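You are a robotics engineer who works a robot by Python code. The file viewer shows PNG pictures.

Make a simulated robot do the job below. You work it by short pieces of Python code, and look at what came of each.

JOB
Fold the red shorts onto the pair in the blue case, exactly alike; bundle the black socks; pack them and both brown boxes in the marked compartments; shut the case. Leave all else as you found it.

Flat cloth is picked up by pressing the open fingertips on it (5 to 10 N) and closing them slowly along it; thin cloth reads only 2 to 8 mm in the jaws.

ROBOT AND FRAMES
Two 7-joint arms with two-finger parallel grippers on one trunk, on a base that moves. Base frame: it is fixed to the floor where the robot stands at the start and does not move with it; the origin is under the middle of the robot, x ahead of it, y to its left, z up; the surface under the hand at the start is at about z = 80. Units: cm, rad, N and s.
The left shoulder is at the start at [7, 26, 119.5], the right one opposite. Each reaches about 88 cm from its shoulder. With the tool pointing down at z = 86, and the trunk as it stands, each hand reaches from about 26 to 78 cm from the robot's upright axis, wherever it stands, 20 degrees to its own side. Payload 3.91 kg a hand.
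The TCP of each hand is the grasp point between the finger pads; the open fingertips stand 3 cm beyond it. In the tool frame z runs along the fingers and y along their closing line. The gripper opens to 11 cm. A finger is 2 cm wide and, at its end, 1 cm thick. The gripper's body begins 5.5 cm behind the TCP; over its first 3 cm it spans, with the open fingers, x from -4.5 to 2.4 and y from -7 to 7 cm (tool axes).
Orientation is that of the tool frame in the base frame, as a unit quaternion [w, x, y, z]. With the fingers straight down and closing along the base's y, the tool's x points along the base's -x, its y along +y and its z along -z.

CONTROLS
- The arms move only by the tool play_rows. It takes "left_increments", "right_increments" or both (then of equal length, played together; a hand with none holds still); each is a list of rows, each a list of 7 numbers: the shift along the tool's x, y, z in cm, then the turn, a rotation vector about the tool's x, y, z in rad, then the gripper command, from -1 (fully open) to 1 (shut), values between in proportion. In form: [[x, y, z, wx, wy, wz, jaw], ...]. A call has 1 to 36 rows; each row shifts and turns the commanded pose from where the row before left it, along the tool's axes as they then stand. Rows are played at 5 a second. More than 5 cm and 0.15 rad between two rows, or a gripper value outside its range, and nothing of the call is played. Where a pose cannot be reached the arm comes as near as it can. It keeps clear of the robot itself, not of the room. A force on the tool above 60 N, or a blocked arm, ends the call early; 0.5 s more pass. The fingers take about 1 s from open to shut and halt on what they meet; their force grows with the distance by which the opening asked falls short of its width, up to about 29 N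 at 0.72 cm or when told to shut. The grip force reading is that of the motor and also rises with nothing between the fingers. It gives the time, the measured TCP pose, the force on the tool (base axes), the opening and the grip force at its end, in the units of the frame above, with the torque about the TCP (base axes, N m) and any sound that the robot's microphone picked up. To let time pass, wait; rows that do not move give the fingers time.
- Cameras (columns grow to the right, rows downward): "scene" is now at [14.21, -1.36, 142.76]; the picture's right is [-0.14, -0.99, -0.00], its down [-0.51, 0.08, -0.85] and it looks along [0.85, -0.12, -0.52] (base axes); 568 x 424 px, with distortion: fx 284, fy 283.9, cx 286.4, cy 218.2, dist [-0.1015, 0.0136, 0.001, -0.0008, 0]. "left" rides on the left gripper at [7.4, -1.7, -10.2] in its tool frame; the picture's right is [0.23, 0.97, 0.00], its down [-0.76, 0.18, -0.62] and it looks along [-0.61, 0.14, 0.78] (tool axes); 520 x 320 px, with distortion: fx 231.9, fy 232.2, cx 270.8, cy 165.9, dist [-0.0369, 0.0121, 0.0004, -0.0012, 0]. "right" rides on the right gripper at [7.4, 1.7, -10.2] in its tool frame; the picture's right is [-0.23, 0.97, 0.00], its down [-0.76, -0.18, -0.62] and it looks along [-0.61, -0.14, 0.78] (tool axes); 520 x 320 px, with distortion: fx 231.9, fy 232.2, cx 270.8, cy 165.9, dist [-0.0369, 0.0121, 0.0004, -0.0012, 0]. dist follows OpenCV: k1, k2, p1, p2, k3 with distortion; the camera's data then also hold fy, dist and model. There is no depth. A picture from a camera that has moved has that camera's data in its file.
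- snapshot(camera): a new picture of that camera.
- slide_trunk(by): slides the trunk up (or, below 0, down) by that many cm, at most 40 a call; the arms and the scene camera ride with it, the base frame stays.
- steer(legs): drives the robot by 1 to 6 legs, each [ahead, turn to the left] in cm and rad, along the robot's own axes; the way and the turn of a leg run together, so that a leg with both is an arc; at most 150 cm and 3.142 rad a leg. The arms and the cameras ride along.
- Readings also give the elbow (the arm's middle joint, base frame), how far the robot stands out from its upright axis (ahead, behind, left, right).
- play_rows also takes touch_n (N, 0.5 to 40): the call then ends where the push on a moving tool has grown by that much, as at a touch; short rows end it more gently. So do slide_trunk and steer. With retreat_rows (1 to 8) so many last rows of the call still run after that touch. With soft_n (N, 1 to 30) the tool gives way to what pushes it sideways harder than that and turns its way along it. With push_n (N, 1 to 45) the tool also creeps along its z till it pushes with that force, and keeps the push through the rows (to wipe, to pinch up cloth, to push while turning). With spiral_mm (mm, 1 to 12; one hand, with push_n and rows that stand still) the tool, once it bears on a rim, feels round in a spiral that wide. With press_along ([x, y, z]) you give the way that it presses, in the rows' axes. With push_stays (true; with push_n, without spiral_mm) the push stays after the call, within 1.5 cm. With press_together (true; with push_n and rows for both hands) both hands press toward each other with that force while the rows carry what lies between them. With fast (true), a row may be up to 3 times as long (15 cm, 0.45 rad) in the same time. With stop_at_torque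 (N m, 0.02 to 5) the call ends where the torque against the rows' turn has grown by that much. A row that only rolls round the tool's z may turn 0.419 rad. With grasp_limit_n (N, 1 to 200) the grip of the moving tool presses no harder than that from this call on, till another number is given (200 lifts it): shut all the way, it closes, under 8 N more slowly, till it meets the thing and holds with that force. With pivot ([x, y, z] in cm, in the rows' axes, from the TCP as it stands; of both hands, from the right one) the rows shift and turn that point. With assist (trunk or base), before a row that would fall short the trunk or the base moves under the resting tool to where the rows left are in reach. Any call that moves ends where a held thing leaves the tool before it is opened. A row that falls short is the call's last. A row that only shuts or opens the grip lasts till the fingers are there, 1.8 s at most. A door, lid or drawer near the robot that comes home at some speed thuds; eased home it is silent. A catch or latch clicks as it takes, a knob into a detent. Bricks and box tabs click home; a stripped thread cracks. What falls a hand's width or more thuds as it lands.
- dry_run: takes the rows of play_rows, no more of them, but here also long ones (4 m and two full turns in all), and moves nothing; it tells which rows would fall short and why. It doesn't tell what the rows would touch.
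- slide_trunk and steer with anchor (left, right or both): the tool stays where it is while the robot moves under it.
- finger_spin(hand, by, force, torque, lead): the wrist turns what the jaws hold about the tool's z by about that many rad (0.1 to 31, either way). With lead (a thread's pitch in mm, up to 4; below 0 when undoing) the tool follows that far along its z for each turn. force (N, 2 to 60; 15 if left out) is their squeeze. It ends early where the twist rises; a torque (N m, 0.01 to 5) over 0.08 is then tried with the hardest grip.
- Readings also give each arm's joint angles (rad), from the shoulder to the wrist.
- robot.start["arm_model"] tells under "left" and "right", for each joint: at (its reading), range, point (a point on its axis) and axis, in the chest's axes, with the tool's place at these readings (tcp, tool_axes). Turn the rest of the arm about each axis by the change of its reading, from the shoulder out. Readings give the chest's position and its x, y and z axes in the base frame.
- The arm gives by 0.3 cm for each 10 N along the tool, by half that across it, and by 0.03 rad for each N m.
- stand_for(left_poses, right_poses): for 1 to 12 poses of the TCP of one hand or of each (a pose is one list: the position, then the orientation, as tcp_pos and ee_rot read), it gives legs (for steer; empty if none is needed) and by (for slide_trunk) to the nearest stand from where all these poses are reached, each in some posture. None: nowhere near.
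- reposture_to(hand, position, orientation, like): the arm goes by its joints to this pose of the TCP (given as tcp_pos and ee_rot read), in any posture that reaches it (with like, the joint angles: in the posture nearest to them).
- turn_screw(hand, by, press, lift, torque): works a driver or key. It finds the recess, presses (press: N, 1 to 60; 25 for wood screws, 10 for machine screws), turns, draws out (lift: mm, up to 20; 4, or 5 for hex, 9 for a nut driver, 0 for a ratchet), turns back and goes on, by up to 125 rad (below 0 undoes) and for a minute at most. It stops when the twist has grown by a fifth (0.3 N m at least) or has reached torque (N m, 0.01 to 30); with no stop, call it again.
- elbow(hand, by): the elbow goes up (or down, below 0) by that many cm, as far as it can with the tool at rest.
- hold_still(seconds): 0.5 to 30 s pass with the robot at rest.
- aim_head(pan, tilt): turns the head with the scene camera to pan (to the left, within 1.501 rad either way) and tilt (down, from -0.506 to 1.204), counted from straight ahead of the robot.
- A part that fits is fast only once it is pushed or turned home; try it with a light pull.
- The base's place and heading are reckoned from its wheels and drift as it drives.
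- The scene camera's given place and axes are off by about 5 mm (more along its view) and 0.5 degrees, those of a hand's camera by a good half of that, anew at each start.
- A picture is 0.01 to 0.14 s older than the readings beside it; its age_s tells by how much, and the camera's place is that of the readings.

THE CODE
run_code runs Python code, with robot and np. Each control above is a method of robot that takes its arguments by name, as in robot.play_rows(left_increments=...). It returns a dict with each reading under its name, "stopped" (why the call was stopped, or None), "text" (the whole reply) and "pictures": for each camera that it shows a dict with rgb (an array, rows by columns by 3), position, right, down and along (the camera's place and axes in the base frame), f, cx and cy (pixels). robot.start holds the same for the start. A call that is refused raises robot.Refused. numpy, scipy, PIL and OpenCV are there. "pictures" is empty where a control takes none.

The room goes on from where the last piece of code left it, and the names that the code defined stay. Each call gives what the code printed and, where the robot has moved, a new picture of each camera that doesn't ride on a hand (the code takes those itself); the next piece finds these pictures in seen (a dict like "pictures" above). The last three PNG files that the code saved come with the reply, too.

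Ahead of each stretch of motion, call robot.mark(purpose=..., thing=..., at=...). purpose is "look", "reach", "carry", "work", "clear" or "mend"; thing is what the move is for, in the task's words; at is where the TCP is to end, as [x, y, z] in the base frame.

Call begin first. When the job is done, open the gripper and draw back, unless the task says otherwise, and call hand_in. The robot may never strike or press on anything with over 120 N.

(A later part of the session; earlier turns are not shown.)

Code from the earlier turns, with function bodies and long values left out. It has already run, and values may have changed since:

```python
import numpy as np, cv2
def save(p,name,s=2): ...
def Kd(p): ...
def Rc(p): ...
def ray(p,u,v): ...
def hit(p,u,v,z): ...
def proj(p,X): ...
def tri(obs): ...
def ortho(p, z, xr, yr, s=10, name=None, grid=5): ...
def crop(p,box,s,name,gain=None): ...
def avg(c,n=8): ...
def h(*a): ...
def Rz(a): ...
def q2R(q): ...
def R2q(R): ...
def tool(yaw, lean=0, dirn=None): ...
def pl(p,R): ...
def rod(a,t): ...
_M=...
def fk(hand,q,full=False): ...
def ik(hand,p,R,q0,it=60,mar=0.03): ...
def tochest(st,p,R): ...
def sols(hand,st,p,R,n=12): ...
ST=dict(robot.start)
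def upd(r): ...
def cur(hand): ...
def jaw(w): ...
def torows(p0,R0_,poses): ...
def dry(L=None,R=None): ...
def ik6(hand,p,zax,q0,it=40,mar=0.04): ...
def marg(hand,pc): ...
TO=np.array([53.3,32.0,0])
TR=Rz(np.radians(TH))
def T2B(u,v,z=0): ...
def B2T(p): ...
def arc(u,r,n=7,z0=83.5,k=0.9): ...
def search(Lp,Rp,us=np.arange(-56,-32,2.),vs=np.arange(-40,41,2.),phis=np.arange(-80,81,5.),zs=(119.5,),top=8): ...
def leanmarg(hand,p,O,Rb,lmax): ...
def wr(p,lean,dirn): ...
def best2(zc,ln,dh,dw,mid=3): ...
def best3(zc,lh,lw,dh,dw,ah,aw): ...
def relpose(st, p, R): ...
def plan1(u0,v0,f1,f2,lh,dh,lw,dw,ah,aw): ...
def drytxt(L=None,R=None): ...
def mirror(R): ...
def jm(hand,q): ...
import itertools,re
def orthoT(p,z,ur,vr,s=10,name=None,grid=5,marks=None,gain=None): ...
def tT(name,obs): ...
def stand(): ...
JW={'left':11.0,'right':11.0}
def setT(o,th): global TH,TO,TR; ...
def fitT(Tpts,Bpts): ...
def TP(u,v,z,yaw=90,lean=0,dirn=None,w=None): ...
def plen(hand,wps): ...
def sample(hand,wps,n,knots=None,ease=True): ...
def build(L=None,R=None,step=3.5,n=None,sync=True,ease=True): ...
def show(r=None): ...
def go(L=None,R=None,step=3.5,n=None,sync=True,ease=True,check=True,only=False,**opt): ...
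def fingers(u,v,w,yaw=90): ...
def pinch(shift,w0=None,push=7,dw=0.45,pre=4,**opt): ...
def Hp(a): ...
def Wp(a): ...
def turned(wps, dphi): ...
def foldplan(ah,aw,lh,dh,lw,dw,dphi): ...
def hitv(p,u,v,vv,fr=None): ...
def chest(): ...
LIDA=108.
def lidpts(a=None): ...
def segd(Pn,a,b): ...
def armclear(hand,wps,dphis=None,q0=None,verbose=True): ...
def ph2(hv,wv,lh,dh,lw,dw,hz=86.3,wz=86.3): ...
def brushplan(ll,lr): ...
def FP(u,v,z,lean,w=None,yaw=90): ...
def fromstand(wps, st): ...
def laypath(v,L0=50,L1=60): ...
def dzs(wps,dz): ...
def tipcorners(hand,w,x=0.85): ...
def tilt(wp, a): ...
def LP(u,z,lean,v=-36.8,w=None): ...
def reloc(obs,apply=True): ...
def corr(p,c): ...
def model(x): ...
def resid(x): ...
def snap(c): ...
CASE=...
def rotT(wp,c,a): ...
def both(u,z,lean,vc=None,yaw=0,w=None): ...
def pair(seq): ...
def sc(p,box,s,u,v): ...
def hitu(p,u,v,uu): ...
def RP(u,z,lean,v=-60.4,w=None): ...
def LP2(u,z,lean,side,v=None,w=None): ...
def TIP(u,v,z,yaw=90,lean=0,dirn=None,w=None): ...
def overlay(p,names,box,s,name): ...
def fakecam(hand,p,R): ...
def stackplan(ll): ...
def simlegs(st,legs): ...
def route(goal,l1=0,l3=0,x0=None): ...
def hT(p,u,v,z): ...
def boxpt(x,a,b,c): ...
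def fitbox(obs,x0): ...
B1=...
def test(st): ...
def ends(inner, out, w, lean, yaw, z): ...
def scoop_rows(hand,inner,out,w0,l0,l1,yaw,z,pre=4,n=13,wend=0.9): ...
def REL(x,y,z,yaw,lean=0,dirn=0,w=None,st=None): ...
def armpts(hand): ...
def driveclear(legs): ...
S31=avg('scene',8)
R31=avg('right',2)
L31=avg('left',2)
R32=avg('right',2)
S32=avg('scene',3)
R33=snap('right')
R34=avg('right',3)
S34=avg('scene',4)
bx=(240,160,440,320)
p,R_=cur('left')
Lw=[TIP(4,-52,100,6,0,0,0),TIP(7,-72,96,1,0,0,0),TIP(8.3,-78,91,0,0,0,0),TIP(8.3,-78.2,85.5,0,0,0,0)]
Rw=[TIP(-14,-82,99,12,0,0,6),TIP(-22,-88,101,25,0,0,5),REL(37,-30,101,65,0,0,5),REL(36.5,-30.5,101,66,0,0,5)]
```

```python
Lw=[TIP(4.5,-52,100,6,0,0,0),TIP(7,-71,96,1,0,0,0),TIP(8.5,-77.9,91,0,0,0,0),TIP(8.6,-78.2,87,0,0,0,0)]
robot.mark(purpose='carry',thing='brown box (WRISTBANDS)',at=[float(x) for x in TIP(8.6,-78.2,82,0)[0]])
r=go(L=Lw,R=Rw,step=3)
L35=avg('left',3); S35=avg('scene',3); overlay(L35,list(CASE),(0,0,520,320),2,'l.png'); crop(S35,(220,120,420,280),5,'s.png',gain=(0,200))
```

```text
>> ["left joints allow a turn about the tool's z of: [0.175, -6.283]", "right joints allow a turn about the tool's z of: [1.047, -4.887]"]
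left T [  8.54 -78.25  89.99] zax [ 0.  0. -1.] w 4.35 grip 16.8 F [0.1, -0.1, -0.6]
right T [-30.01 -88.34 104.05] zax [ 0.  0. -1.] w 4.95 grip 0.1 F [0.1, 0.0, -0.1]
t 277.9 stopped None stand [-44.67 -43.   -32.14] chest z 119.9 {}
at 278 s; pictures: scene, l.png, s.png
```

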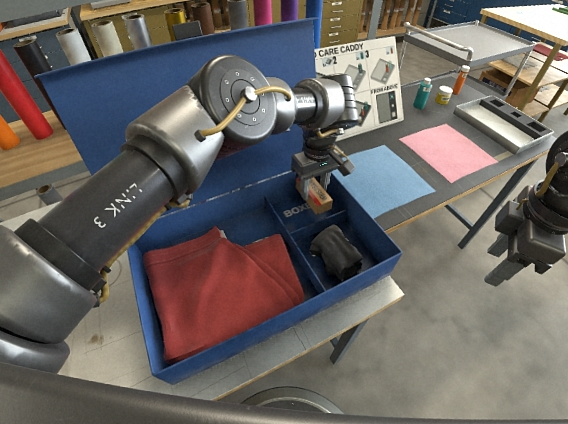

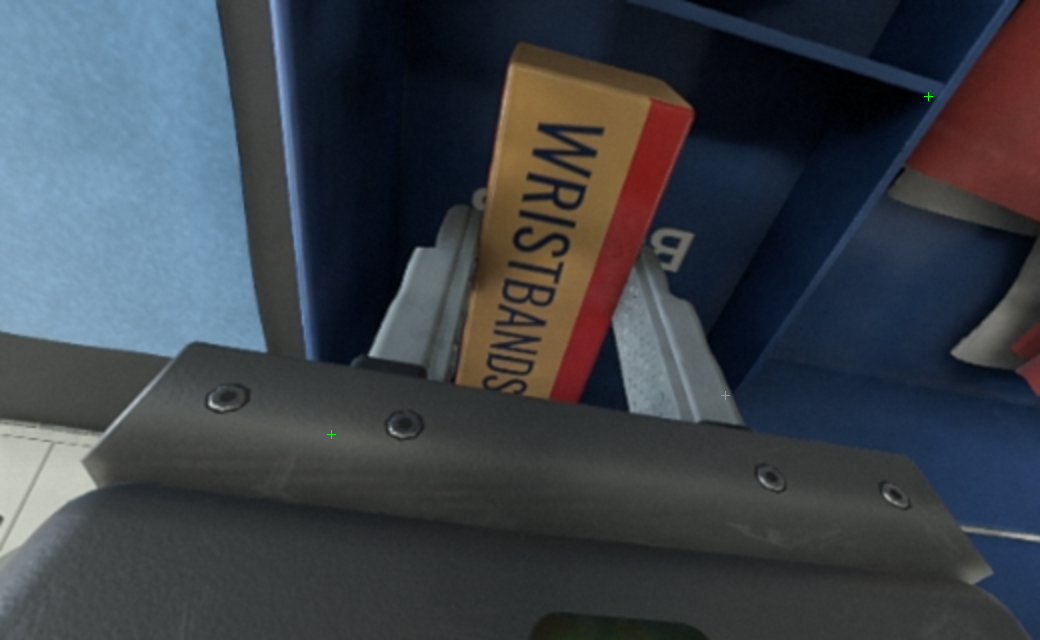

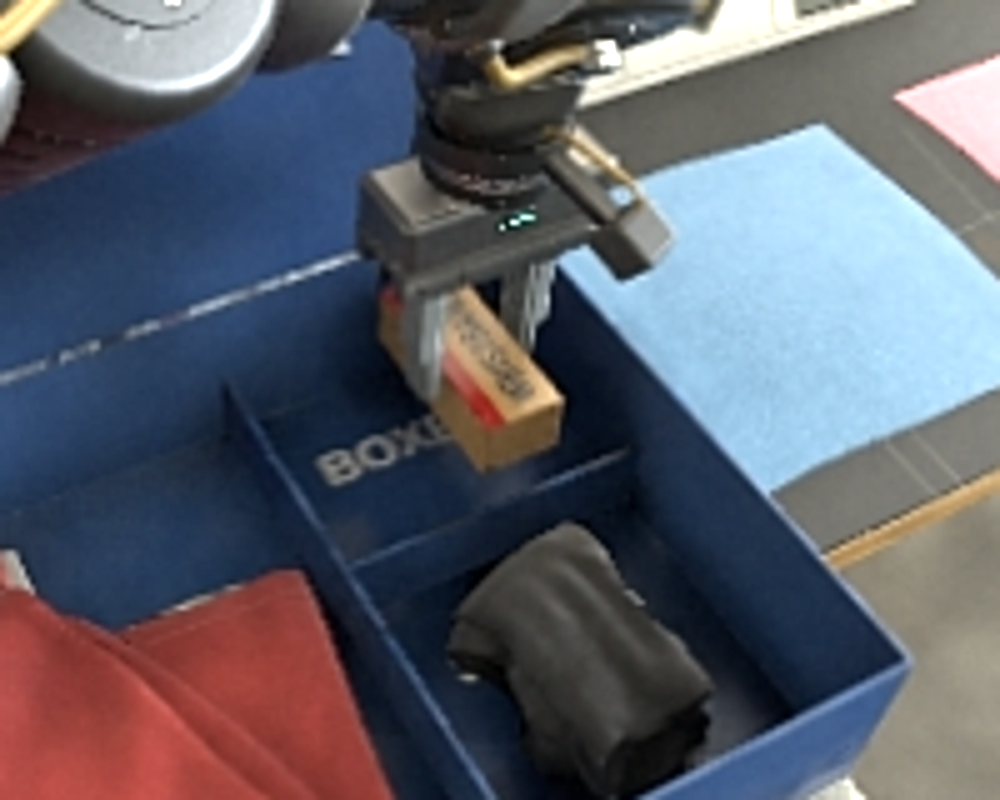

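```python
bx=(220,120,420,280)
X=tT('d2L',h((L35,944,90))+[sc(S35,bx,5,346,570)])
for z in (84.55,X[2]):
    print(z,'front divider rear edge',hT(L35,630,1,z),hT(L35,936,94,z),' left divider',hT(L35,936,94,z),hT(L35,738,395,z))
for z in (89.85,90.3): print(z,'right rim inner',hT(L35,280,3,z),hT(L35,318,358,z),'hinge gap',hT(L35,965,529,z),hT(L35,1038,538,z))
print('floor/rear wall',hT(L35,770,361,80.35),hT(L35,1000,399,80.35),'floor/right wall',hT(L35,405,20,80.35),hT(L35,400,200,80.35),'floor/left div',hT(L35,800,172,80.35),hT(L35,715,320,80.35))
```

```text
d2L [  1.32 -67.41  84.94] [1.51, 0.35]
84.55 front divider rear edge [  1.46 -77.56  84.55] [  1.4  -67.31  84.55]  left divider [  1.4  -67.31  84.55] [ 15.29 -66.89  84.55]
84.94034070270688 front divider rear edge [  1.45 -77.62  84.94] [  1.4  -67.63  84.94]  left divider [  1.4  -67.63  84.94] [ 14.94 -67.22  84.94]
89.85 right rim inner [  2.91 -84.81  89.85] [ 12.03 -84.66  89.85] hinge gap [ 16.32 -56.61  89.85] [ 16.27 -52.45  89.85]
90.3 right rim inner [  2.84 -84.61  90.3 ] [ 11.57 -84.47  90.3 ] hinge gap [ 15.68 -57.62  90.3 ] [ 15.63 -53.64  90.3 ]
floor/rear wall [ 15.96 -62.91  80.35] [ 15.52 -46.35  80.35] floor/right wall [  3.91 -84.62  80.35] [ 10.92 -84.47  80.35] floor/left div [  5.56 -67.5   80.35] [ 13.93 -67.48  80.35]
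at 278 s; pictures: none, as the robot has not moved
```

```python
r=go(L=[TIP(8.7,-78.3,81.7,0,0,0,0)],n=8,touch_n=3,ease=False)
L36=avg('left',2); save(L36,'l.png')
```

```text
>> ["left joints allow a turn about the tool's z of: [0.175, -6.109]", "stopped in row 8 (left hand): the force on the tool changed by as much as was asked; the commanded pose now lies on the row's line, as far along as the tool got"]
left T [  8.69 -78.37  85.22] zax [-0. -0. -1.] w 4.35 grip 15.8 F [0.4, 0.0, 0.7]
right T [-30.02 -88.3  104.05] zax [ 0.  0. -1.] w 4.95 grip 0.1 F [-0.1, 0.1, -0.1]
t 280.7 stopped stopped in row 8 (left hand): the force on the tool changed by as much as was asked; the commanded pose now lies on the row's line, as far along as the tool got stand [-44.67 -43.   -32.14] chest z 119.9 {}
at 281 s; pictures: scene, l.png
```

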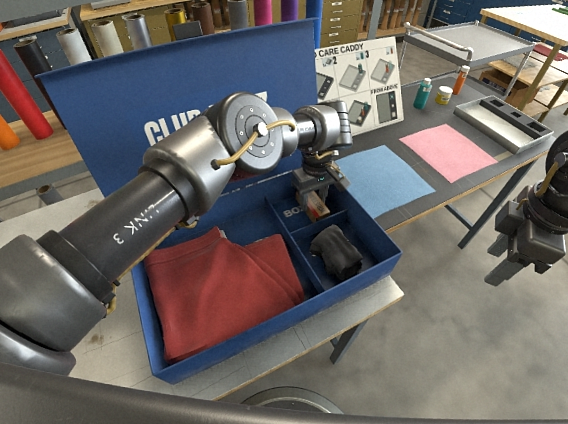

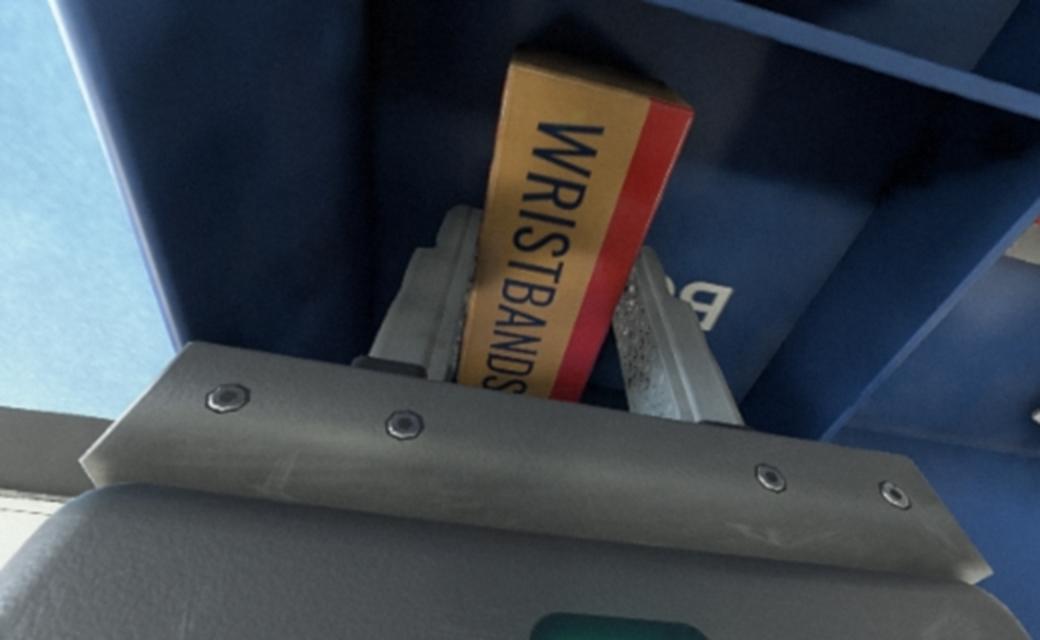

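```python
robot.mark(purpose='clear',thing='brown box (WRISTBANDS)',at=[float(x) for x in REL(38,33,101,60)[0]])
r=upd(robot.play_rows(left_increments=[[0,0,0,0,0,0,float(jaw(5.7))]])); JW['left']=5.7
Lw=[TIP(8.6,-78.3,87,0,0,0,5.7),TIP(7.8,-77,93,1,0,0,5.8),TIP(3,-58,99,12,0,0,6.5),REL(36,33,101,60,0,0,7)]
print(armclear('left',Lw,verbose=False))
r=go(L=Lw,step=3.2)
S37=avg('scene',6); crop(S37,(240,150,440,310),5,'s.png',gain=(0,200))
for st in [(-45,-10,-32),(-45,-3,-32),(-45,5,-32),(-45,-8,-45),(-45,0,-45),(-42,-8,-32)]:
    for yaw in(17.4,197.4):
        y0=stand()[2]+60-stand()[2]+st[2]
        W=fromstand([TIP(15,24,98,(y0+yaw)/2),TIP(32,32.3,90,yaw),TIP(32,32.3,81.7,yaw)],st)
        print(st,yaw,drytxt([w[:2] for w in W],None)[:210])
```

```text
[18.91 18.26 11.66  8.31 15.99]
>> ["left joints allow a turn about the tool's z of: [0.698, -5.061]"]
left T [  3.12 -34.19 103.95] zax [ 0. -0. -1.] w 6.95 grip 0.2 F [0.3, 0.0, 0.2]
right T [-29.99 -88.31 104.04] zax [ 0.  0. -1.] w 4.95 grip 0.0 F [0.2, -0.2, -0.1]
t 285.4 stopped None stand [-44.67 -43.   -32.14] chest z 120.0 {}
(-45, -10, -32) 17.4 left hand would fall short: row 1, 2, 3 (row 1: joint 3, 5 at its end (1 is at the shoulder); short by 13.9 cm and 0.052 rad; another posture of the arm reaches the last pose; with assist the robot looks for a 
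(-45, -10, -32) 197.4 left hand would fall short: row 1, 2, 3 (row 1: joint 3, 5 at its end (1 is at the shoulder); short by 13.9 cm and 0.733 rad; another posture of the arm reaches the last pose; with assist the robot looks for a 
(-45, -3, -32) 17.4 left hand would fall short: row 1, 2, 3 (row 1: joint 3, 5, 7 at its end (1 is at the shoulder); short by 5.3 cm and 0.017 rad; another posture of the arm reaches the last pose; with assist the robot looks for 
(-45, -3, -32) 197.4 left hand would fall short: row 1, 2 (row 1: joint 3, 5 at its end (1 is at the shoulder); short by 5.2 cm and 0.349 rad; another posture of the arm reaches the last pose; with assist the robot looks for a plac
(-45, 5, -32) 17.4 left hand would fall short: row 2, 3 (row 2: joint 3, 7 at its end (1 is at the shoulder); short by 19.6 cm and 0.087 rad; another posture of the arm reaches the last pose; with assist the robot looks for a pla
(-45, 5, -32) 197.4 every row is in reach
(-45, -8, -45) 17.4 left hand would fall short: row 1, 2, 3 (row 1: joint 3, 4, 5 at its end (1 is at the shoulder); short by 23.8 cm and 0.017 rad; another posture of the arm reaches the last pose; with assist the robot looks for
(-45, -8, -45) 197.4 left hand would fall short: row 1, 2, 3 (row 1: joint 3, 4, 5 at its end (1 is at the shoulder); short by 23.8 cm and 1.047 rad; another posture of the arm reaches the last pose; with assist the robot looks for
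(-45, 0, -45) 17.4 left hand would fall short: row 1, 2, 3 (row 1: joint 3, 5 at its end (1 is at the shoulder); short by 16.1 cm and 0.0 rad; another posture of the arm reaches the last pose; with assist the robot looks for a pl
(-45, 0, -45) 197.4 left hand would fall short: row 1, 2, 3 (row 1: joint 3, 5 at its end (1 is at the shoulder); short by 16.1 cm and 0.89 rad; another posture of the arm reaches the last pose; with assist the robot looks for a p
(-42, -8, -32) 17.4 left hand would fall short: row 1, 2, 3 (row 1: joint 3, 5 at its end (1 is at the shoulder); short by 11.5 cm and 0.052 rad; another posture of the arm reaches the last pose; with assist the robot looks for a 
(-42, -8, -32) 197.4 left hand would fall short: row 1, 2, 3 (row 1: joint 3, 5 at its end (1 is at the shoulder); short by 11.5 cm and 0.681 rad; another posture of the arm reaches the last pose; with assist the robot looks for a
at 285 s; pictures: scene, s.png
```

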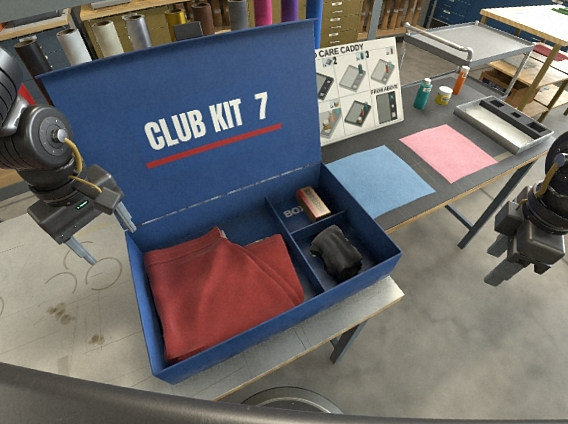

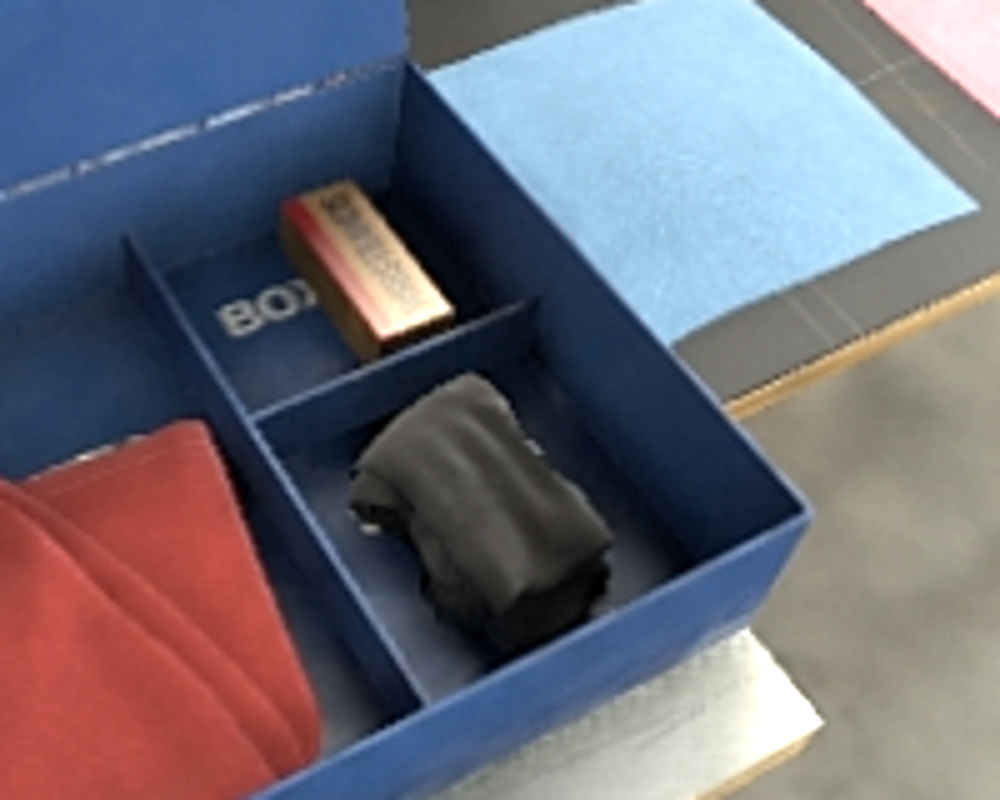

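```python
for st in [(-40,0,-15),(-40,-5,-10),(-40,0,0),(-40,5,-15),(-38,-5,0),(-38,-10,0),(-38,-10,10),(-42,3,-10),(-42,8,-20)]:
    for yaw in(17.4,197.4):
        y0=60+st[2]
        a=REL(36,33,101,60,st=np.array(st,float)); a0=B2T(a[0])
        W=fromstand([TIP((a0[0]+32)/2,(a0[1]+32.3)/2,97,(y0+yaw)/2),TIP(32,32.3,90,yaw),TIP(32,32.3,81.7,yaw)],st)
        print(st,yaw,drytxt([w[:2] for w in W],None)[:170])
```

```text
(-40, 0, -15) 17.4 left hand would fall short: row 2, 3 (row 2: joint 3, 7 at its end (1 is at the shoulder); short by 15.7 cm and 0.227 rad; another posture of the arm reaches the last pos
(-40, 0, -15) 197.4 every row is in reach
(-40, -5, -10) 17.4 left hand would fall short: row 1, 2, 3 (row 1: joint 3, 7 at its end (1 is at the shoulder); short by 0.4 cm and 0.017 rad; another posture of the arm reaches the last p
(-40, -5, -10) 197.4 every row is in reach
(-40, 0, 0) 17.4 left hand would fall short: row 2, 3 (row 2: joint 3, 7 at its end (1 is at the shoulder); short by 16.4 cm and 0.314 rad; another posture of the arm reaches the last pos
(-40, 0, 0) 197.4 left hand would fall short: row 2, 3 (row 2: joint 3 at its end (1 is at the shoulder); short by 1.1 cm and 0.07 rad; another posture of the arm reaches the last pose; wi
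(-40, 5, -15) 17.4 left hand would fall short: row 2, 3 (row 2: joint 3, 7 at its end (1 is at the shoulder); short by 13.2 cm and 0.192 rad; another posture of the arm reaches the last pos
(-40, 5, -15) 197.4 every row is in reach
(-38, -5, 0) 17.4 left hand would fall short: row 2, 3 (row 2: joint 3, 7 at its end (1 is at the shoulder); short by 17.4 cm and 0.349 rad; another posture of the arm reaches the last pos
(-38, -5, 0) 197.4 every row is in reach
(-38, -10, 0) 17.4 left hand would fall short: row 1, 2, 3 (row 1: joint 3, 7 at its end (1 is at the shoulder); short by 0.8 cm and 0.017 rad; another posture of the arm reaches the last p
(-38, -10, 0) 197.4 left hand would fall short: row 2, 3 (row 2: joint 3 at its end (1 is at the shoulder); short by 0.9 cm and 0.052 rad; another posture of the arm reaches the last pose; w
(-38, -10, 10) 17.4 left hand would fall short: row 2, 3 (row 2: joint 3, 7 at its end (1 is at the shoulder); short by 20.9 cm and 0.454 rad; no clear posture reaches the last pose from her
(-38, -10, 10) 197.4 left hand would fall short: row 2, 3 (row 2: joint 3 at its end (1 is at the shoulder); short by 5.4 cm and 0.279 rad; no clear posture reaches the last pose from here; i
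(-42, 3, -10) 17.4 left hand would fall short: row 2, 3 (row 2: joint 3, 7 at its end (1 is at the shoulder); short by 15.7 cm and 0.244 rad; another posture of the arm reaches the last pos
(-42, 3, -10) 197.4 every row is in reach
(-42, 8, -20) 17.4 left hand would fall short: row 2, 3 (row 2: joint 3, 7 at its end (1 is at the shoulder); short by 13.3 cm and 0.157 rad; another posture of the arm reaches the last pos
(-42, 8, -20) 197.4 every row is in reach
at 285 s; pictures: scene
```

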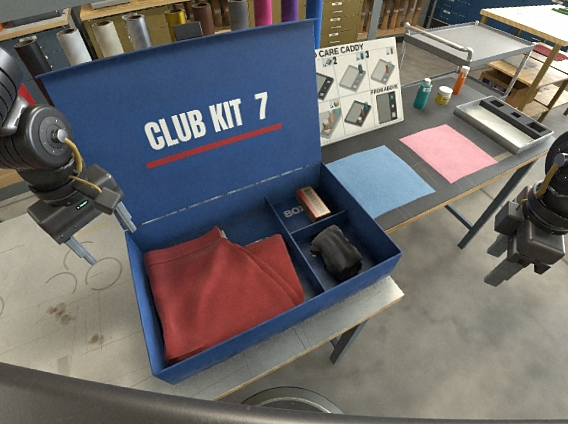

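```python
goal=np.array([-40,4,-14.])
legs=route(goal,-4,4,x0=[-1.1,-45]); print({k:v[:2] for k,v in driveclear(legs).items()})
assert min(v[0] for v in driveclear(legs).values())>12
robot.mark(purpose='reach',thing='brown box (LACES)',at=[float(x) for x in TIP(32,32.3,81.7,197.4)[0]])
r=upd(robot.steer(legs=legs)); show(r)
S38=avg('scene',8); save(S38,'s.png')
```

```text
[[-4.0, -1.1004], [-46.78, 0.0], [4.0, 1.4169]] max u -40.0 left foot 63.0 right foot 44.2
{'left': (15.1, 10), 'right': (32.1, 60)}
left T [  4.36  26.86 103.98] zax [ 0.  0. -1.] w 6.95 grip 0.1 F [0.0, -0.1, 0.0]
right T [-10.11 -34.95 104.03] zax [ 0.  0. -1.] w 4.95 grip 0.0 F [0.3, 0.0, -0.3]
t 294.6 stopped None stand [-38.25   3.44 -14.09] chest z 120.0 {}
at 295 s; pictures: scene, s.png
```

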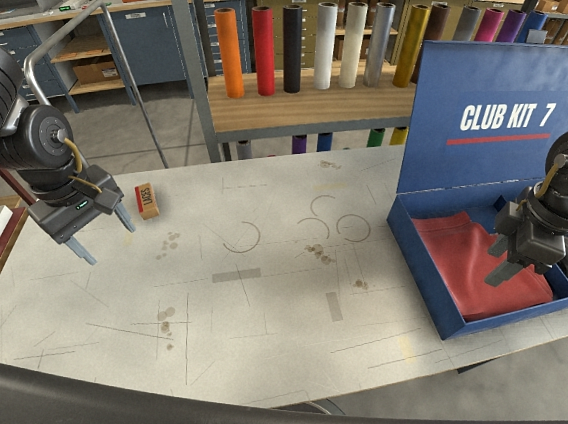

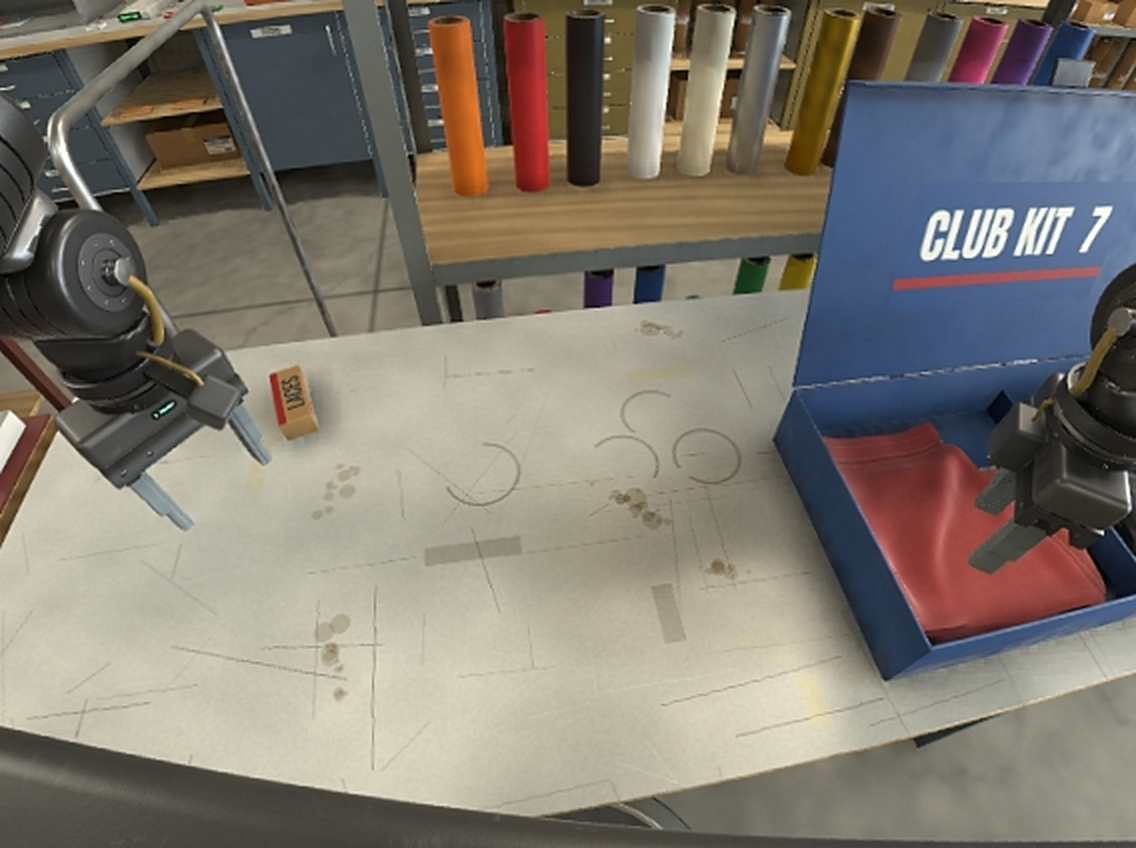

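```python
f=lambda u,v,X:(S38,u/2-.25,v/2-.25,tuple(X))
reloc([f(887,680,CASE['FLb']),f(932,650,CASE['FLt']),f(793,389,CASE['BLt']),f(774,441,(15.7,-33.05,80.05)),f(269,374,boxpt(B1,1,1,1)),f(299,365,boxpt(B1,1,-1,1)),f(288,439,boxpt(B1,-1,1,0)),f(318,429,boxpt(B1,-1,-1,0))])
print(stand())
Lw=[TIP(17,29.5,98,115,0,0,7.2),TIP(29.5,32,91.5,185,0,0,7.5),TIP(32,32.3,87,197.4,0,0,7.5)]
print(drytxt([w[:2] for w in Lw+[TIP(32,32.3,81.7,197.4)]],None))
r=go(L=Lw,step=3.8)
L39=avg('left',3); save(L39,'l.png')
```

```text
reloc [51.59 33.16  8.46] was [50.39 32.98] 8.02 res [-1.45  0.07 -0.91 -0.36  0.78  0.54 -0.23 -0.8   0.57  0.73  0.23  0.33
  0.75  1.23  1.08  0.75]
[-39.44   3.74 -14.53]
every row is in reach
>> ["left joints allow a turn about the tool's z of: [2.618, -3.665]"]
left T [32.02 32.24 89.98] zax [ 0.   -0.01 -1.  ] w 7.55 grip 0.1 F [0.0, -0.3, -0.2]
right T [-11.61 -34.85 104.06] zax [ 0. -0. -1.] w 4.95 grip 0.0 F [0.0, 0.2, 0.0]
t 299.6 stopped None stand [-39.44   3.74 -14.53] chest z 119.98 {}
at 300 s; pictures: scene, l.png
```

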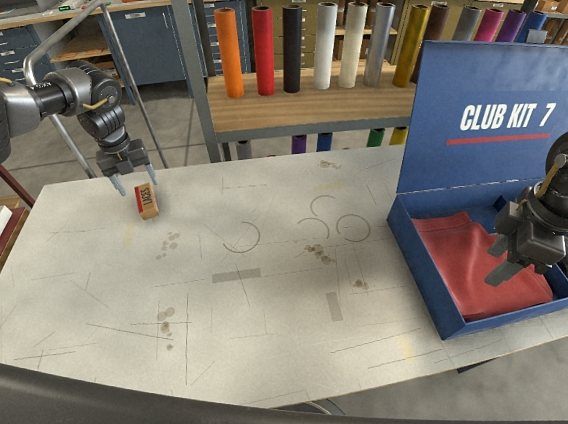

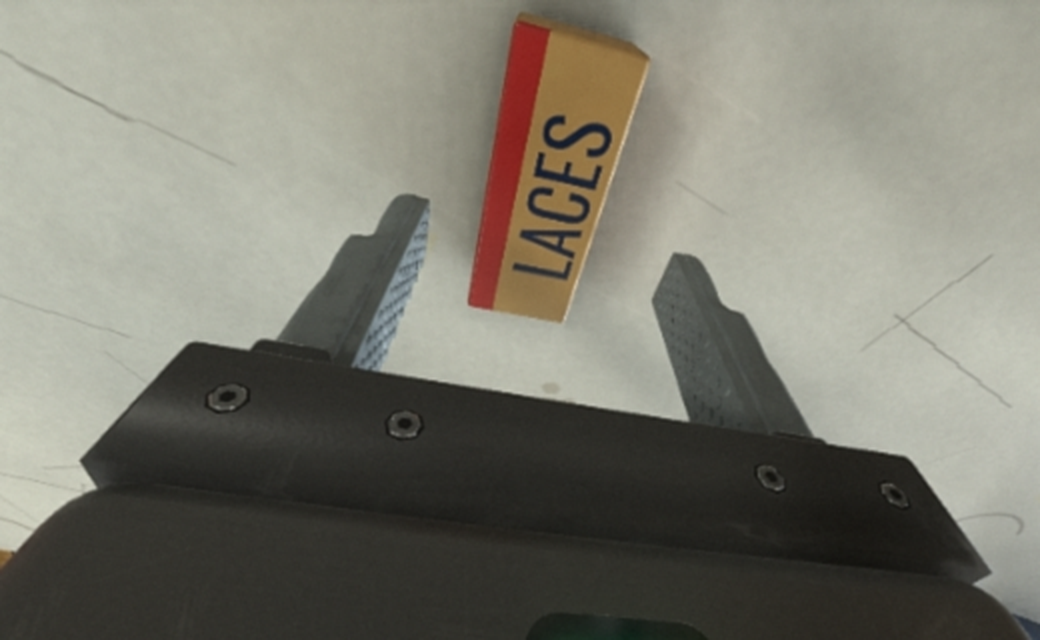

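```python
Q=np.array([hT(L39,u,v,83.2) for u,v in((516,20),(649,58),(563,323),(468,304))]); c=Q.mean(0); d=Q[0]+Q[1]-Q[2]-Q[3]; th=np.degrees(np.arctan2(d[1],d[0])); print(c,th,np.linalg.norm(d)/2,np.linalg.norm(Q[0]-Q[1]))
assert np.hypot(c[0]-32,c[1]-32.3)<1.5 and abs(th-17.4)<5
g=TIP(c[0],c[1],81.7,180+th,0,0,6.8)
r=go(L=[g],n=5)
r=upd(robot.play_rows(left_increments=[[0,0,0,0,0,0,1.0]],grasp_limit_n=16)); JW['left']=0.; show(r)
assert 3.9<ST['left_opening']<4.8 if 'left_opening' in ST else True
robot.mark(purpose='carry',thing='brown box (LACES)',at=[float(x) for x in TIP(8.6,-71.8,82,0)[0]])
Lw=[TIP(c[0]-.3,c[1],86,178+th,0,0,0),TIP(18,29,97,110,0,0,0),REL(38,30,101,42,0,0,0)]
r=go(L=Lw,step=3.8)
L40=avg('left',3); save(L40,'l.png')
```

```text
[32.29 32.48 83.2 ] 17.310784029600324 11.081097728972377 4.408263159000003
>> ["left joints allow a turn about the tool's z of: [2.618, -3.84]"]
left T [32.33 32.52 84.73] zax [-0.  0. -1.] w 6.95 grip 0.0 F [-0.2, -0.3, -0.1]
right T [-11.63 -34.83 104.06] zax [ 0. -0. -1.] w 4.95 grip 0.1 F [-0.2, 0.1, 0.0]
t 301.0 stopped None stand [-39.44   3.74 -14.53] chest z 119.98 {}
left T [32.34 32.52 84.75] zax [-0.    0.01 -1.  ] w 4.35 grip 16.5 F [-0.3, -0.1, 0.6]
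right T [-11.64 -34.85 104.05] zax [ 0. -0. -1.] w 4.95 grip 0.1 F [-0.2, 0.1, -0.1]
t 302.8 stopped None stand [-39.44   3.74 -14.53] chest z 119.98 {}
>> ["left joints allow a turn about the tool's z of: [0.524, -5.411]"]
left T [  4.74  23.34 104.03] zax [ 0. -0. -1.] w 4.35 grip 15.8 F [0.1, 0.1, -0.5]
right T [-11.65 -34.87 104.05] zax [ 0.  0. -1.] w 4.95 grip 0.1 F [-0.1, -0.2, -0.1]
t 308.6 stopped None stand [-39.44   3.74 -14.53] chest z 120.01 {}
at 309 s; pictures: scene, l.png
```

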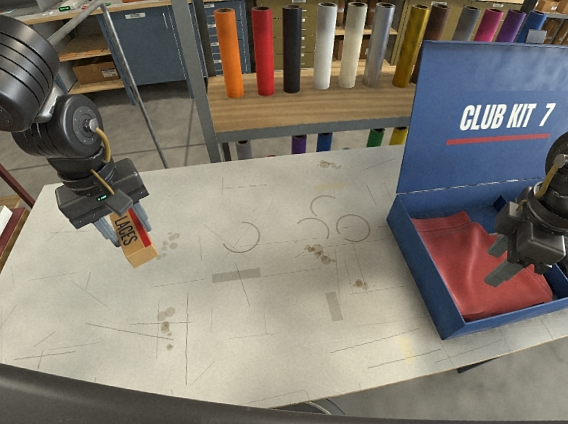

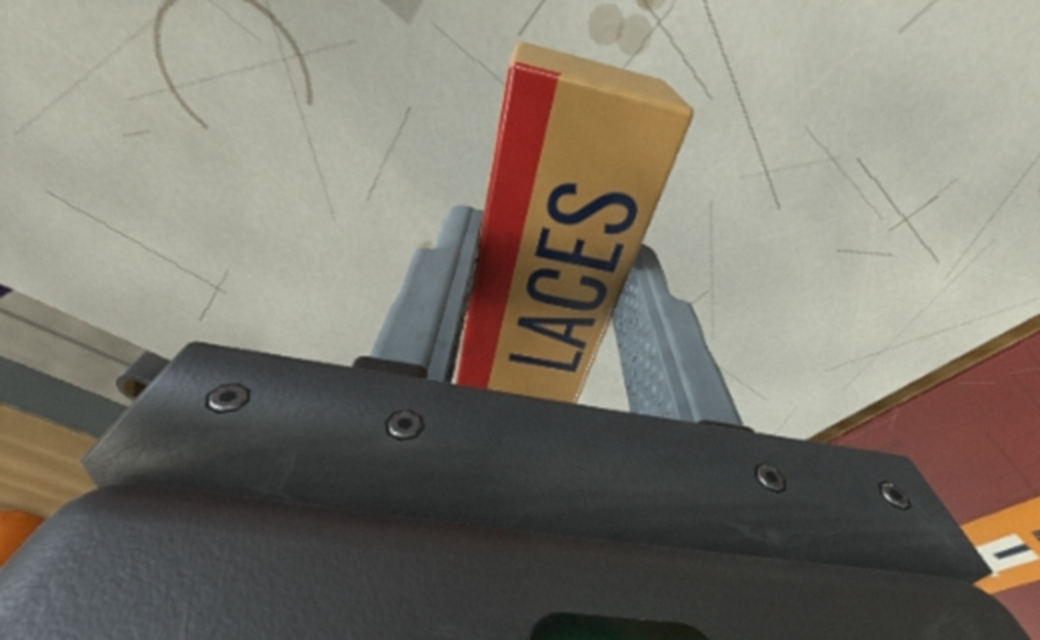

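```python
crop(S38,(490,10,568,70),12,'c1.png'); crop(S37,(150,0,230,60),12,'c2.png')
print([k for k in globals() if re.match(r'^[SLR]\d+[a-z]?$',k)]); print(LIDA)
```

```text
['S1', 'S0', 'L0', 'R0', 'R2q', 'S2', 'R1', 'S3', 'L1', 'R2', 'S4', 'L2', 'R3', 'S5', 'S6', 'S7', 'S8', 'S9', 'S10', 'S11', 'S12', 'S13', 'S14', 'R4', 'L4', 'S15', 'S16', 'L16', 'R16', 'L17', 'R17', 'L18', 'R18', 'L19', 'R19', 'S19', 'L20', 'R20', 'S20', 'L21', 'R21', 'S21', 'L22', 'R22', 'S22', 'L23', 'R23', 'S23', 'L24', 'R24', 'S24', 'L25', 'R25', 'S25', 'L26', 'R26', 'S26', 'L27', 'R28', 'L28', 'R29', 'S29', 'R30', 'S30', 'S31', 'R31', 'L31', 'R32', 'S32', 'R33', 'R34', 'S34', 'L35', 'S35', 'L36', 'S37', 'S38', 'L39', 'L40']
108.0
at 309 s; pictures: c1.png, c2.png
```

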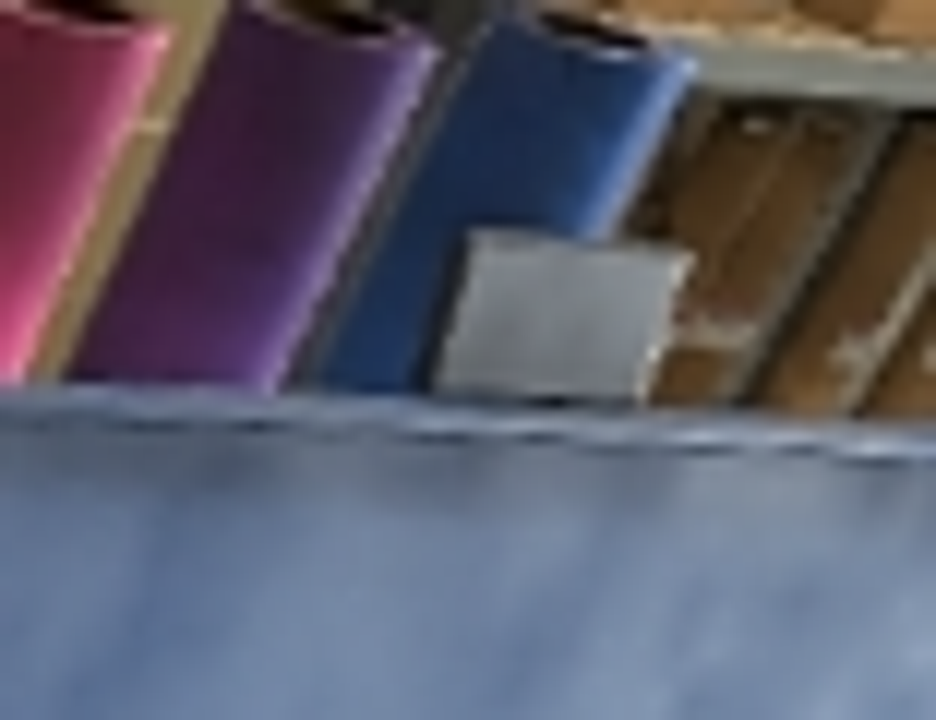

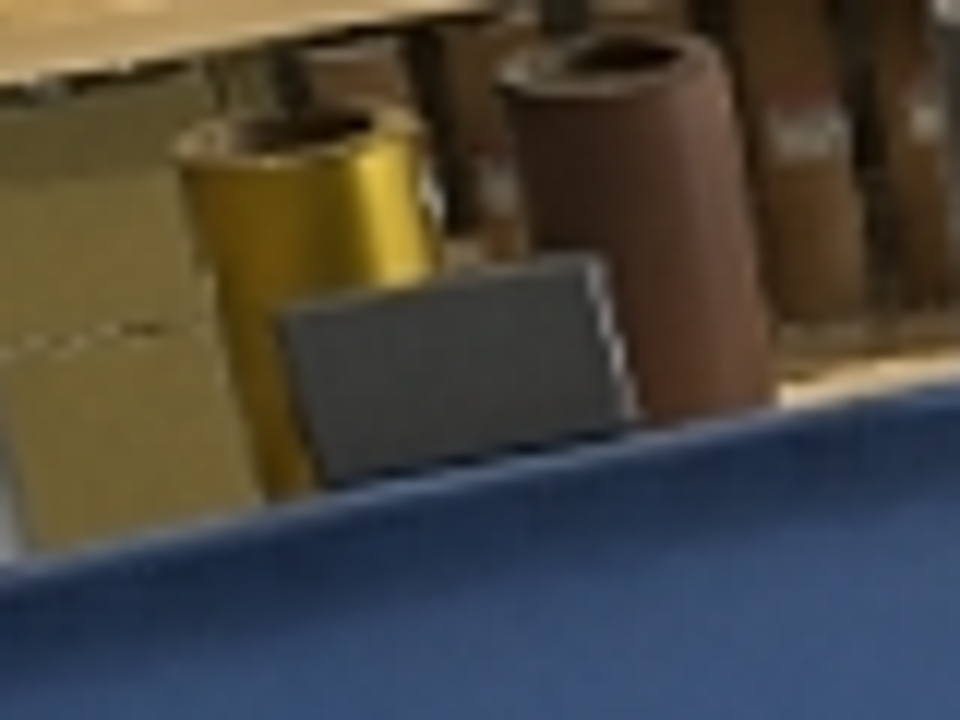

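```python
def reframe(p,o,th):
    q=dict(p); Rr=TR@Rz(np.radians(th)).T
    q['position']=TO+Rr@(np.array(p['position'])-np.r_[o,0])
    for k in('right','down','along'): q[k]=Rr@np.array(p[k])
    return q
print([k for k in S37 if k!='rgb'])
S37b=reframe(S37,(50.39,32.98),8.02)
ba=(490,10,568,70); bb=(150,0,230,60)
tT('tab top left',[sc(S38,ba,12,470,232),sc(S37b,bb,12,282,320)])
tT('tab top right',[sc(S38,ba,12,694,255),sc(S37b,bb,12,598,258)])
tT('tab base left',[sc(S38,ba,12,436,396),sc(S37b,bb,12,322,488)])
tT('tab base right',[sc(S38,ba,12,650,405),sc(S37b,bb,12,638,425)])
crop(S38,(405,25,455,70),16,'c1.png'); crop(S37,(20,55,70,100),16,'c2.png'); crop(S37,(290,5,340,50),16,'c3.png')
```

```text
['position', 'right', 'down', 'along', 'f', 'cx', 'cy', 'fy', 'dist', 'model', 'age_s']
tab top left [ 25.56 -56.66 124.84] [0.29, 0.31]
tab top right [ 25.28 -61.44 124.86] [0.19, 0.21]
tab base left [ 24.47 -56.49 122.64] [0.34, 0.39]
tab base right [ 24.53 -61.41 122.63] [0.28, 0.32]
at 309 s; pictures: c1.png, c2.png, c3.png
```

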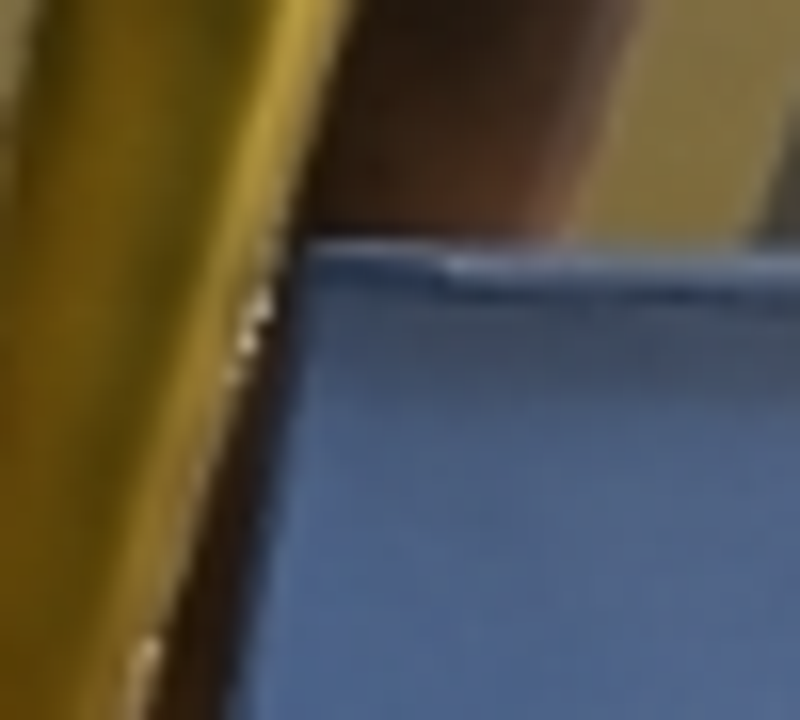

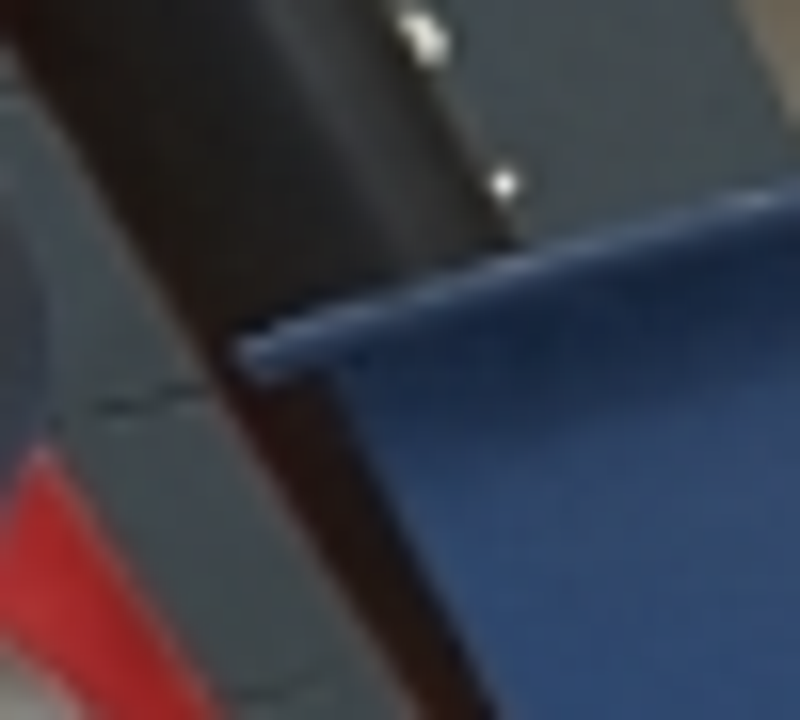

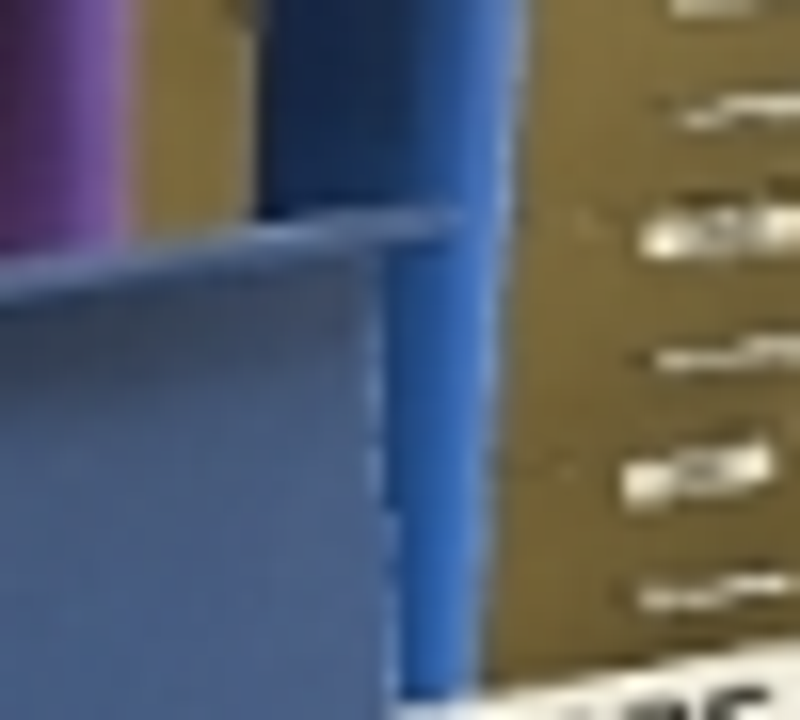

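```python
for hnd in('left','right'):
    m=_M[hnd]; print(hnd,'lo',np.round(m['lo'],2),'hi',np.round(m['hi'],2))
    pp,RR,P_,A_=fk(hnd,np.array(ST[hnd+'_joint angles']),True); print(np.round(P_,1),np.round(pp,1))
print(ST['left_joint angles'],ST['right_joint angles']); print(chest(),ST['robot x, y, heading'],{k:ST[k] for k in ST if 'trunk' in k})
```

```text
left lo [-1.15 -0.4  -2.57  0.03 -1.47 -2.01 -3.  ] hi [2.97 2.57 2.57 2.51 1.47 2.01 3.  ]
[[ 7.  18.8  0. ]
 [ 7.  26.   0. ]
 [12.9 34.3  5.1]
 [29.1 51.8 17. ]
 [35.4 30.2 10.4]
 [37.8 30.3  3. ]
 [37.8 30.3 -2.5]] [ 37.8  30.3 -16. ]
right lo [-1.15 -0.4  -2.57  0.03 -1.47 -2.01 -3.  ] hi [2.97 2.57 2.57 2.51 1.47 2.01 3.  ]
[[  7.  -18.8   0. ]
 [  7.  -26.    0. ]
 [ 12.8 -34.4   5. ]
 [ 28.8 -52.1  16.9]
 [ 34.1 -30.2  10.4]
 [ 36.5 -30.2   3.1]
 [ 36.5 -30.2  -2.4]] [ 36.5 -30.2 -15.9]
[2.285, 0.817, -2.115, 2.423, -1.218, 0.309, -2.452] [2.283, 0.829, -2.087, 2.473, -1.23, 0.314, 1.99]
(array([ 12.04,  30.81, 120.01]), array([[ 0.99,  0.1 ,  0.  ],
       [-0.1 ,  0.99, -0.  ],
       [-0.  ,  0.  ,  1.  ]])) [12.03, 31.05, -0.106] {'trunk travel left (down, up)': [-71.0, 23.0]}
at 309 s; pictures: none, as the robot has not moved
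```

```python
import time
HG=np.array([15.7,90.2]); TABV=-58.95; TABR=34.6
def lidpose(a,beta,flip,r=None,off=0.0,v=None):
    # a: lid angle; beta>0: hand comes from the left (points to -v); returns TCP pos and R in T
    A=np.radians(a); rr=np.array([-np.cos(A),0,np.sin(A)]); n=np.array([np.sin(A),0,np.cos(A)]); b=np.radians(beta)
    z=-np.cos(b)*rr-np.sin(b)*np.array([0,1,0]); y=flip*n; x=np.cross(y,z)
    tip=np.array([HG[0],TABV if v is None else v,HG[1]])+(TABR if r is None else r)*rr+off*n
    return tip-3*z,np.c_[x,y,z]
for fl in(1,-1): print(fl,np.round(lidpose(0,55,fl)[1][:,0],2))
def rel(p,R,st,dz=0):
    Q=Rz(np.radians(st[2])); return Q.T@(p-np.array([st[0],st[1],120+dz])),Q.T@R
def track(hand,st,dz,b0,b1,fl,seeds,N=8):
    best=None
    for q0 in seeds:
        q=np.array(q0); qs=[]; ok=True
        for i in range(N):
            t=i/(N-1); p,R=rel(*lidpose(105*(1-t),b0+(b1-b0)*t,fl),st,dz)
            qn,ep,er=ik(hand,p,R,q,it=40,mar=0.06)
            if ep>0.2 or er>0.01 or (i and np.abs(qn-q).max()>1.0): ok=False; break
            q=qn; qs.append(q)
        if ok: return np.array(qs)
        best=max(best or 0,len(qs))
    return best
seedsL=[[2.0,0.8,-2.0,1.2,-1.0,0.3,j] for j in(-2,0,2)]+[[1.5,0.5,-1.0,1.0,0,0,0]]
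t0=time.time()
for st in [(-38,-22,-55),(-38,-12,-60),(-45,-25,-45),(-52,-35,-35),(-45,-43,-32),(-55,-45,-30)]:
    for dz in(0,12,-12):
        out=[]
        for b0,b1 in((55,55),(40,55),(55,30)):
            x=track('left',st,dz,b0,b1,1,seedsL); y=track('left',st,dz,b0,b1,-1,seedsL)
            out.append(tuple('OK' if isinstance(k,np.ndarray) else k for k in(x,y)))
        print(st,dz,out)
print(time.time()-t0)
```

```text
1 [ 0.82  0.57 -0.  ]
-1 [-0.82 -0.57  0.  ]
(-38, -22, -55) 0 [(4, 4), (4, 5), (4, 5)]
(-38, -22, -55) 12 [(3, 3), (3, 4), (3, 4)]
(-38, -22, -55) -12 [(5, 5), (5, 5), (5, 5)]
(-38, -12, -60) 0 [(4, 5), (4, 5), (5, 5)]
(-38, -12, -60) 12 [(4, 4), (4, 4), (4, 4)]
(-38, -12, -60) -12 [(5, 5), (5, 5), (5, 5)]
(-45, -25, -45) 0 [(5, 5), (4, 5), (5, 5)]
(-45, -25, -45) 12 [(4, 4), (4, 4), (4, 4)]
(-45, -25, -45) -12 [(5, 5), (0, 0), (5, 5)]
(-52, -35, -35) 0 [(4, 4), (1, 1), (5, 5)]
(-52, -35, -35) 12 [(4, 4), (4, 4), (4, 4)]
(-52, -35, -35) -12 [(0, 0), (0, 0), (0, 0)]
(-45, -43, -32) 0 [(3, 3), (3, 3), (3, 3)]
(-45, -43, -32) 12 [(3, 3), (3, 3), (3, 3)]
(-45, -43, -32) -12 [(4, 4), (4, 4), (4, 4)]
(-55, -45, -30) 0 [(4, 4), (0, 0), (4, 4)]
(-55, -45, -30) 12 [(4, 4), (1, 4), (4, 4)]
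(-55, -45, -30) -12 [(0, 0), (0, 0), (0, 0)]
5.604794502258301
at 309 s; pictures: none, as the robot has not moved
```

```python
def feas(hand,p,R,seeds):
    for q0 in seeds:
        q,ep,er=ik(hand,p,R,np.array(q0,float),it=30,mar=0.06)
        if ep<0.2 and er<0.01: return q
    return None
seedsL=[[2.0,0.8,-2.0,1.8,-1.0,0.3,0],[1.0,0.3,-0.8,1.5,0,0,0],[0.3,0.4,-0.3,1.5,0,0,0]]
t0=time.time()
for dz in(0,-15):
  for psi in(0,-30,-60):
    print('dz',dz,'psi',psi,' y=',list(range(40,-31,-10)))
    for x in range(80,25,-10):
        row=''
        for y in range(40,-31,-10):
            z=np.array([np.cos(np.radians(psi)),np.sin(np.radians(psi)),0]); yy=np.array([0,0,-1.]); R=np.c_[np.cross(yy,z),yy,z]
            row+=' #' if feas('left',np.array([x,y,90.5-120-dz])-3*z,R,seedsL) is not None else ' .'
        print(x,row)
print(time.time()-t0)
```

```text
dz 0 psi 0  y= [40, 30, 20, 10, 0, -10, -20, -30]
80  # # # # # . . .
70  # # # # # # . .
60  # # # # # # . .
50  # # # # # # . .
40  # # # # # # . .
30  # # # # # # . .
dz 0 psi -30  y= [40, 30, 20, 10, 0, -10, -20, -30]
80  # # # # # # . .
70  # # # # # # # .
60  # # # # # # # .
50  # # # # # # # .
40  # # # # # # # .
30  # # # # # # # .
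dz 0 psi -60  y= [40, 30, 20, 10, 0, -10, -20, -30]
80  . . . # # . . .
70  # # # # # # # .
60  # # # # # # # #
50  # # # # # # # #
40  # # # # # # # #
30  # # # # # # # #
dz -15 psi 0  y= [40, 30, 20, 10, 0, -10, -20, -30]
80  # # # # # # . .
70  # # # # # # . .
60  # # # # # # . .
50  . . . # # . . .
40  . . . . # . . .
30  . . . . # . . .
dz -15 psi -30  y= [40, 30, 20, 10, 0, -10, -20, -30]
80  # # # # # # # .
70  # # # # # # # .
60  # # # # # # # #
50  # # . . # # # .
40  # . . . . # # .
30  . . . . . . . .
dz -15 psi -60  y= [40, 30, 20, 10, 0, -10, -20, -30]
80  . # # # # # # .
70  # # # # # # # #
60  # # # # # # # #
50  # # # # # # # #
40  # # . . . # # #
30  # # . . . . # #
3.38688325881958
at 309 s; pictures: none, as the robot has not moved
```

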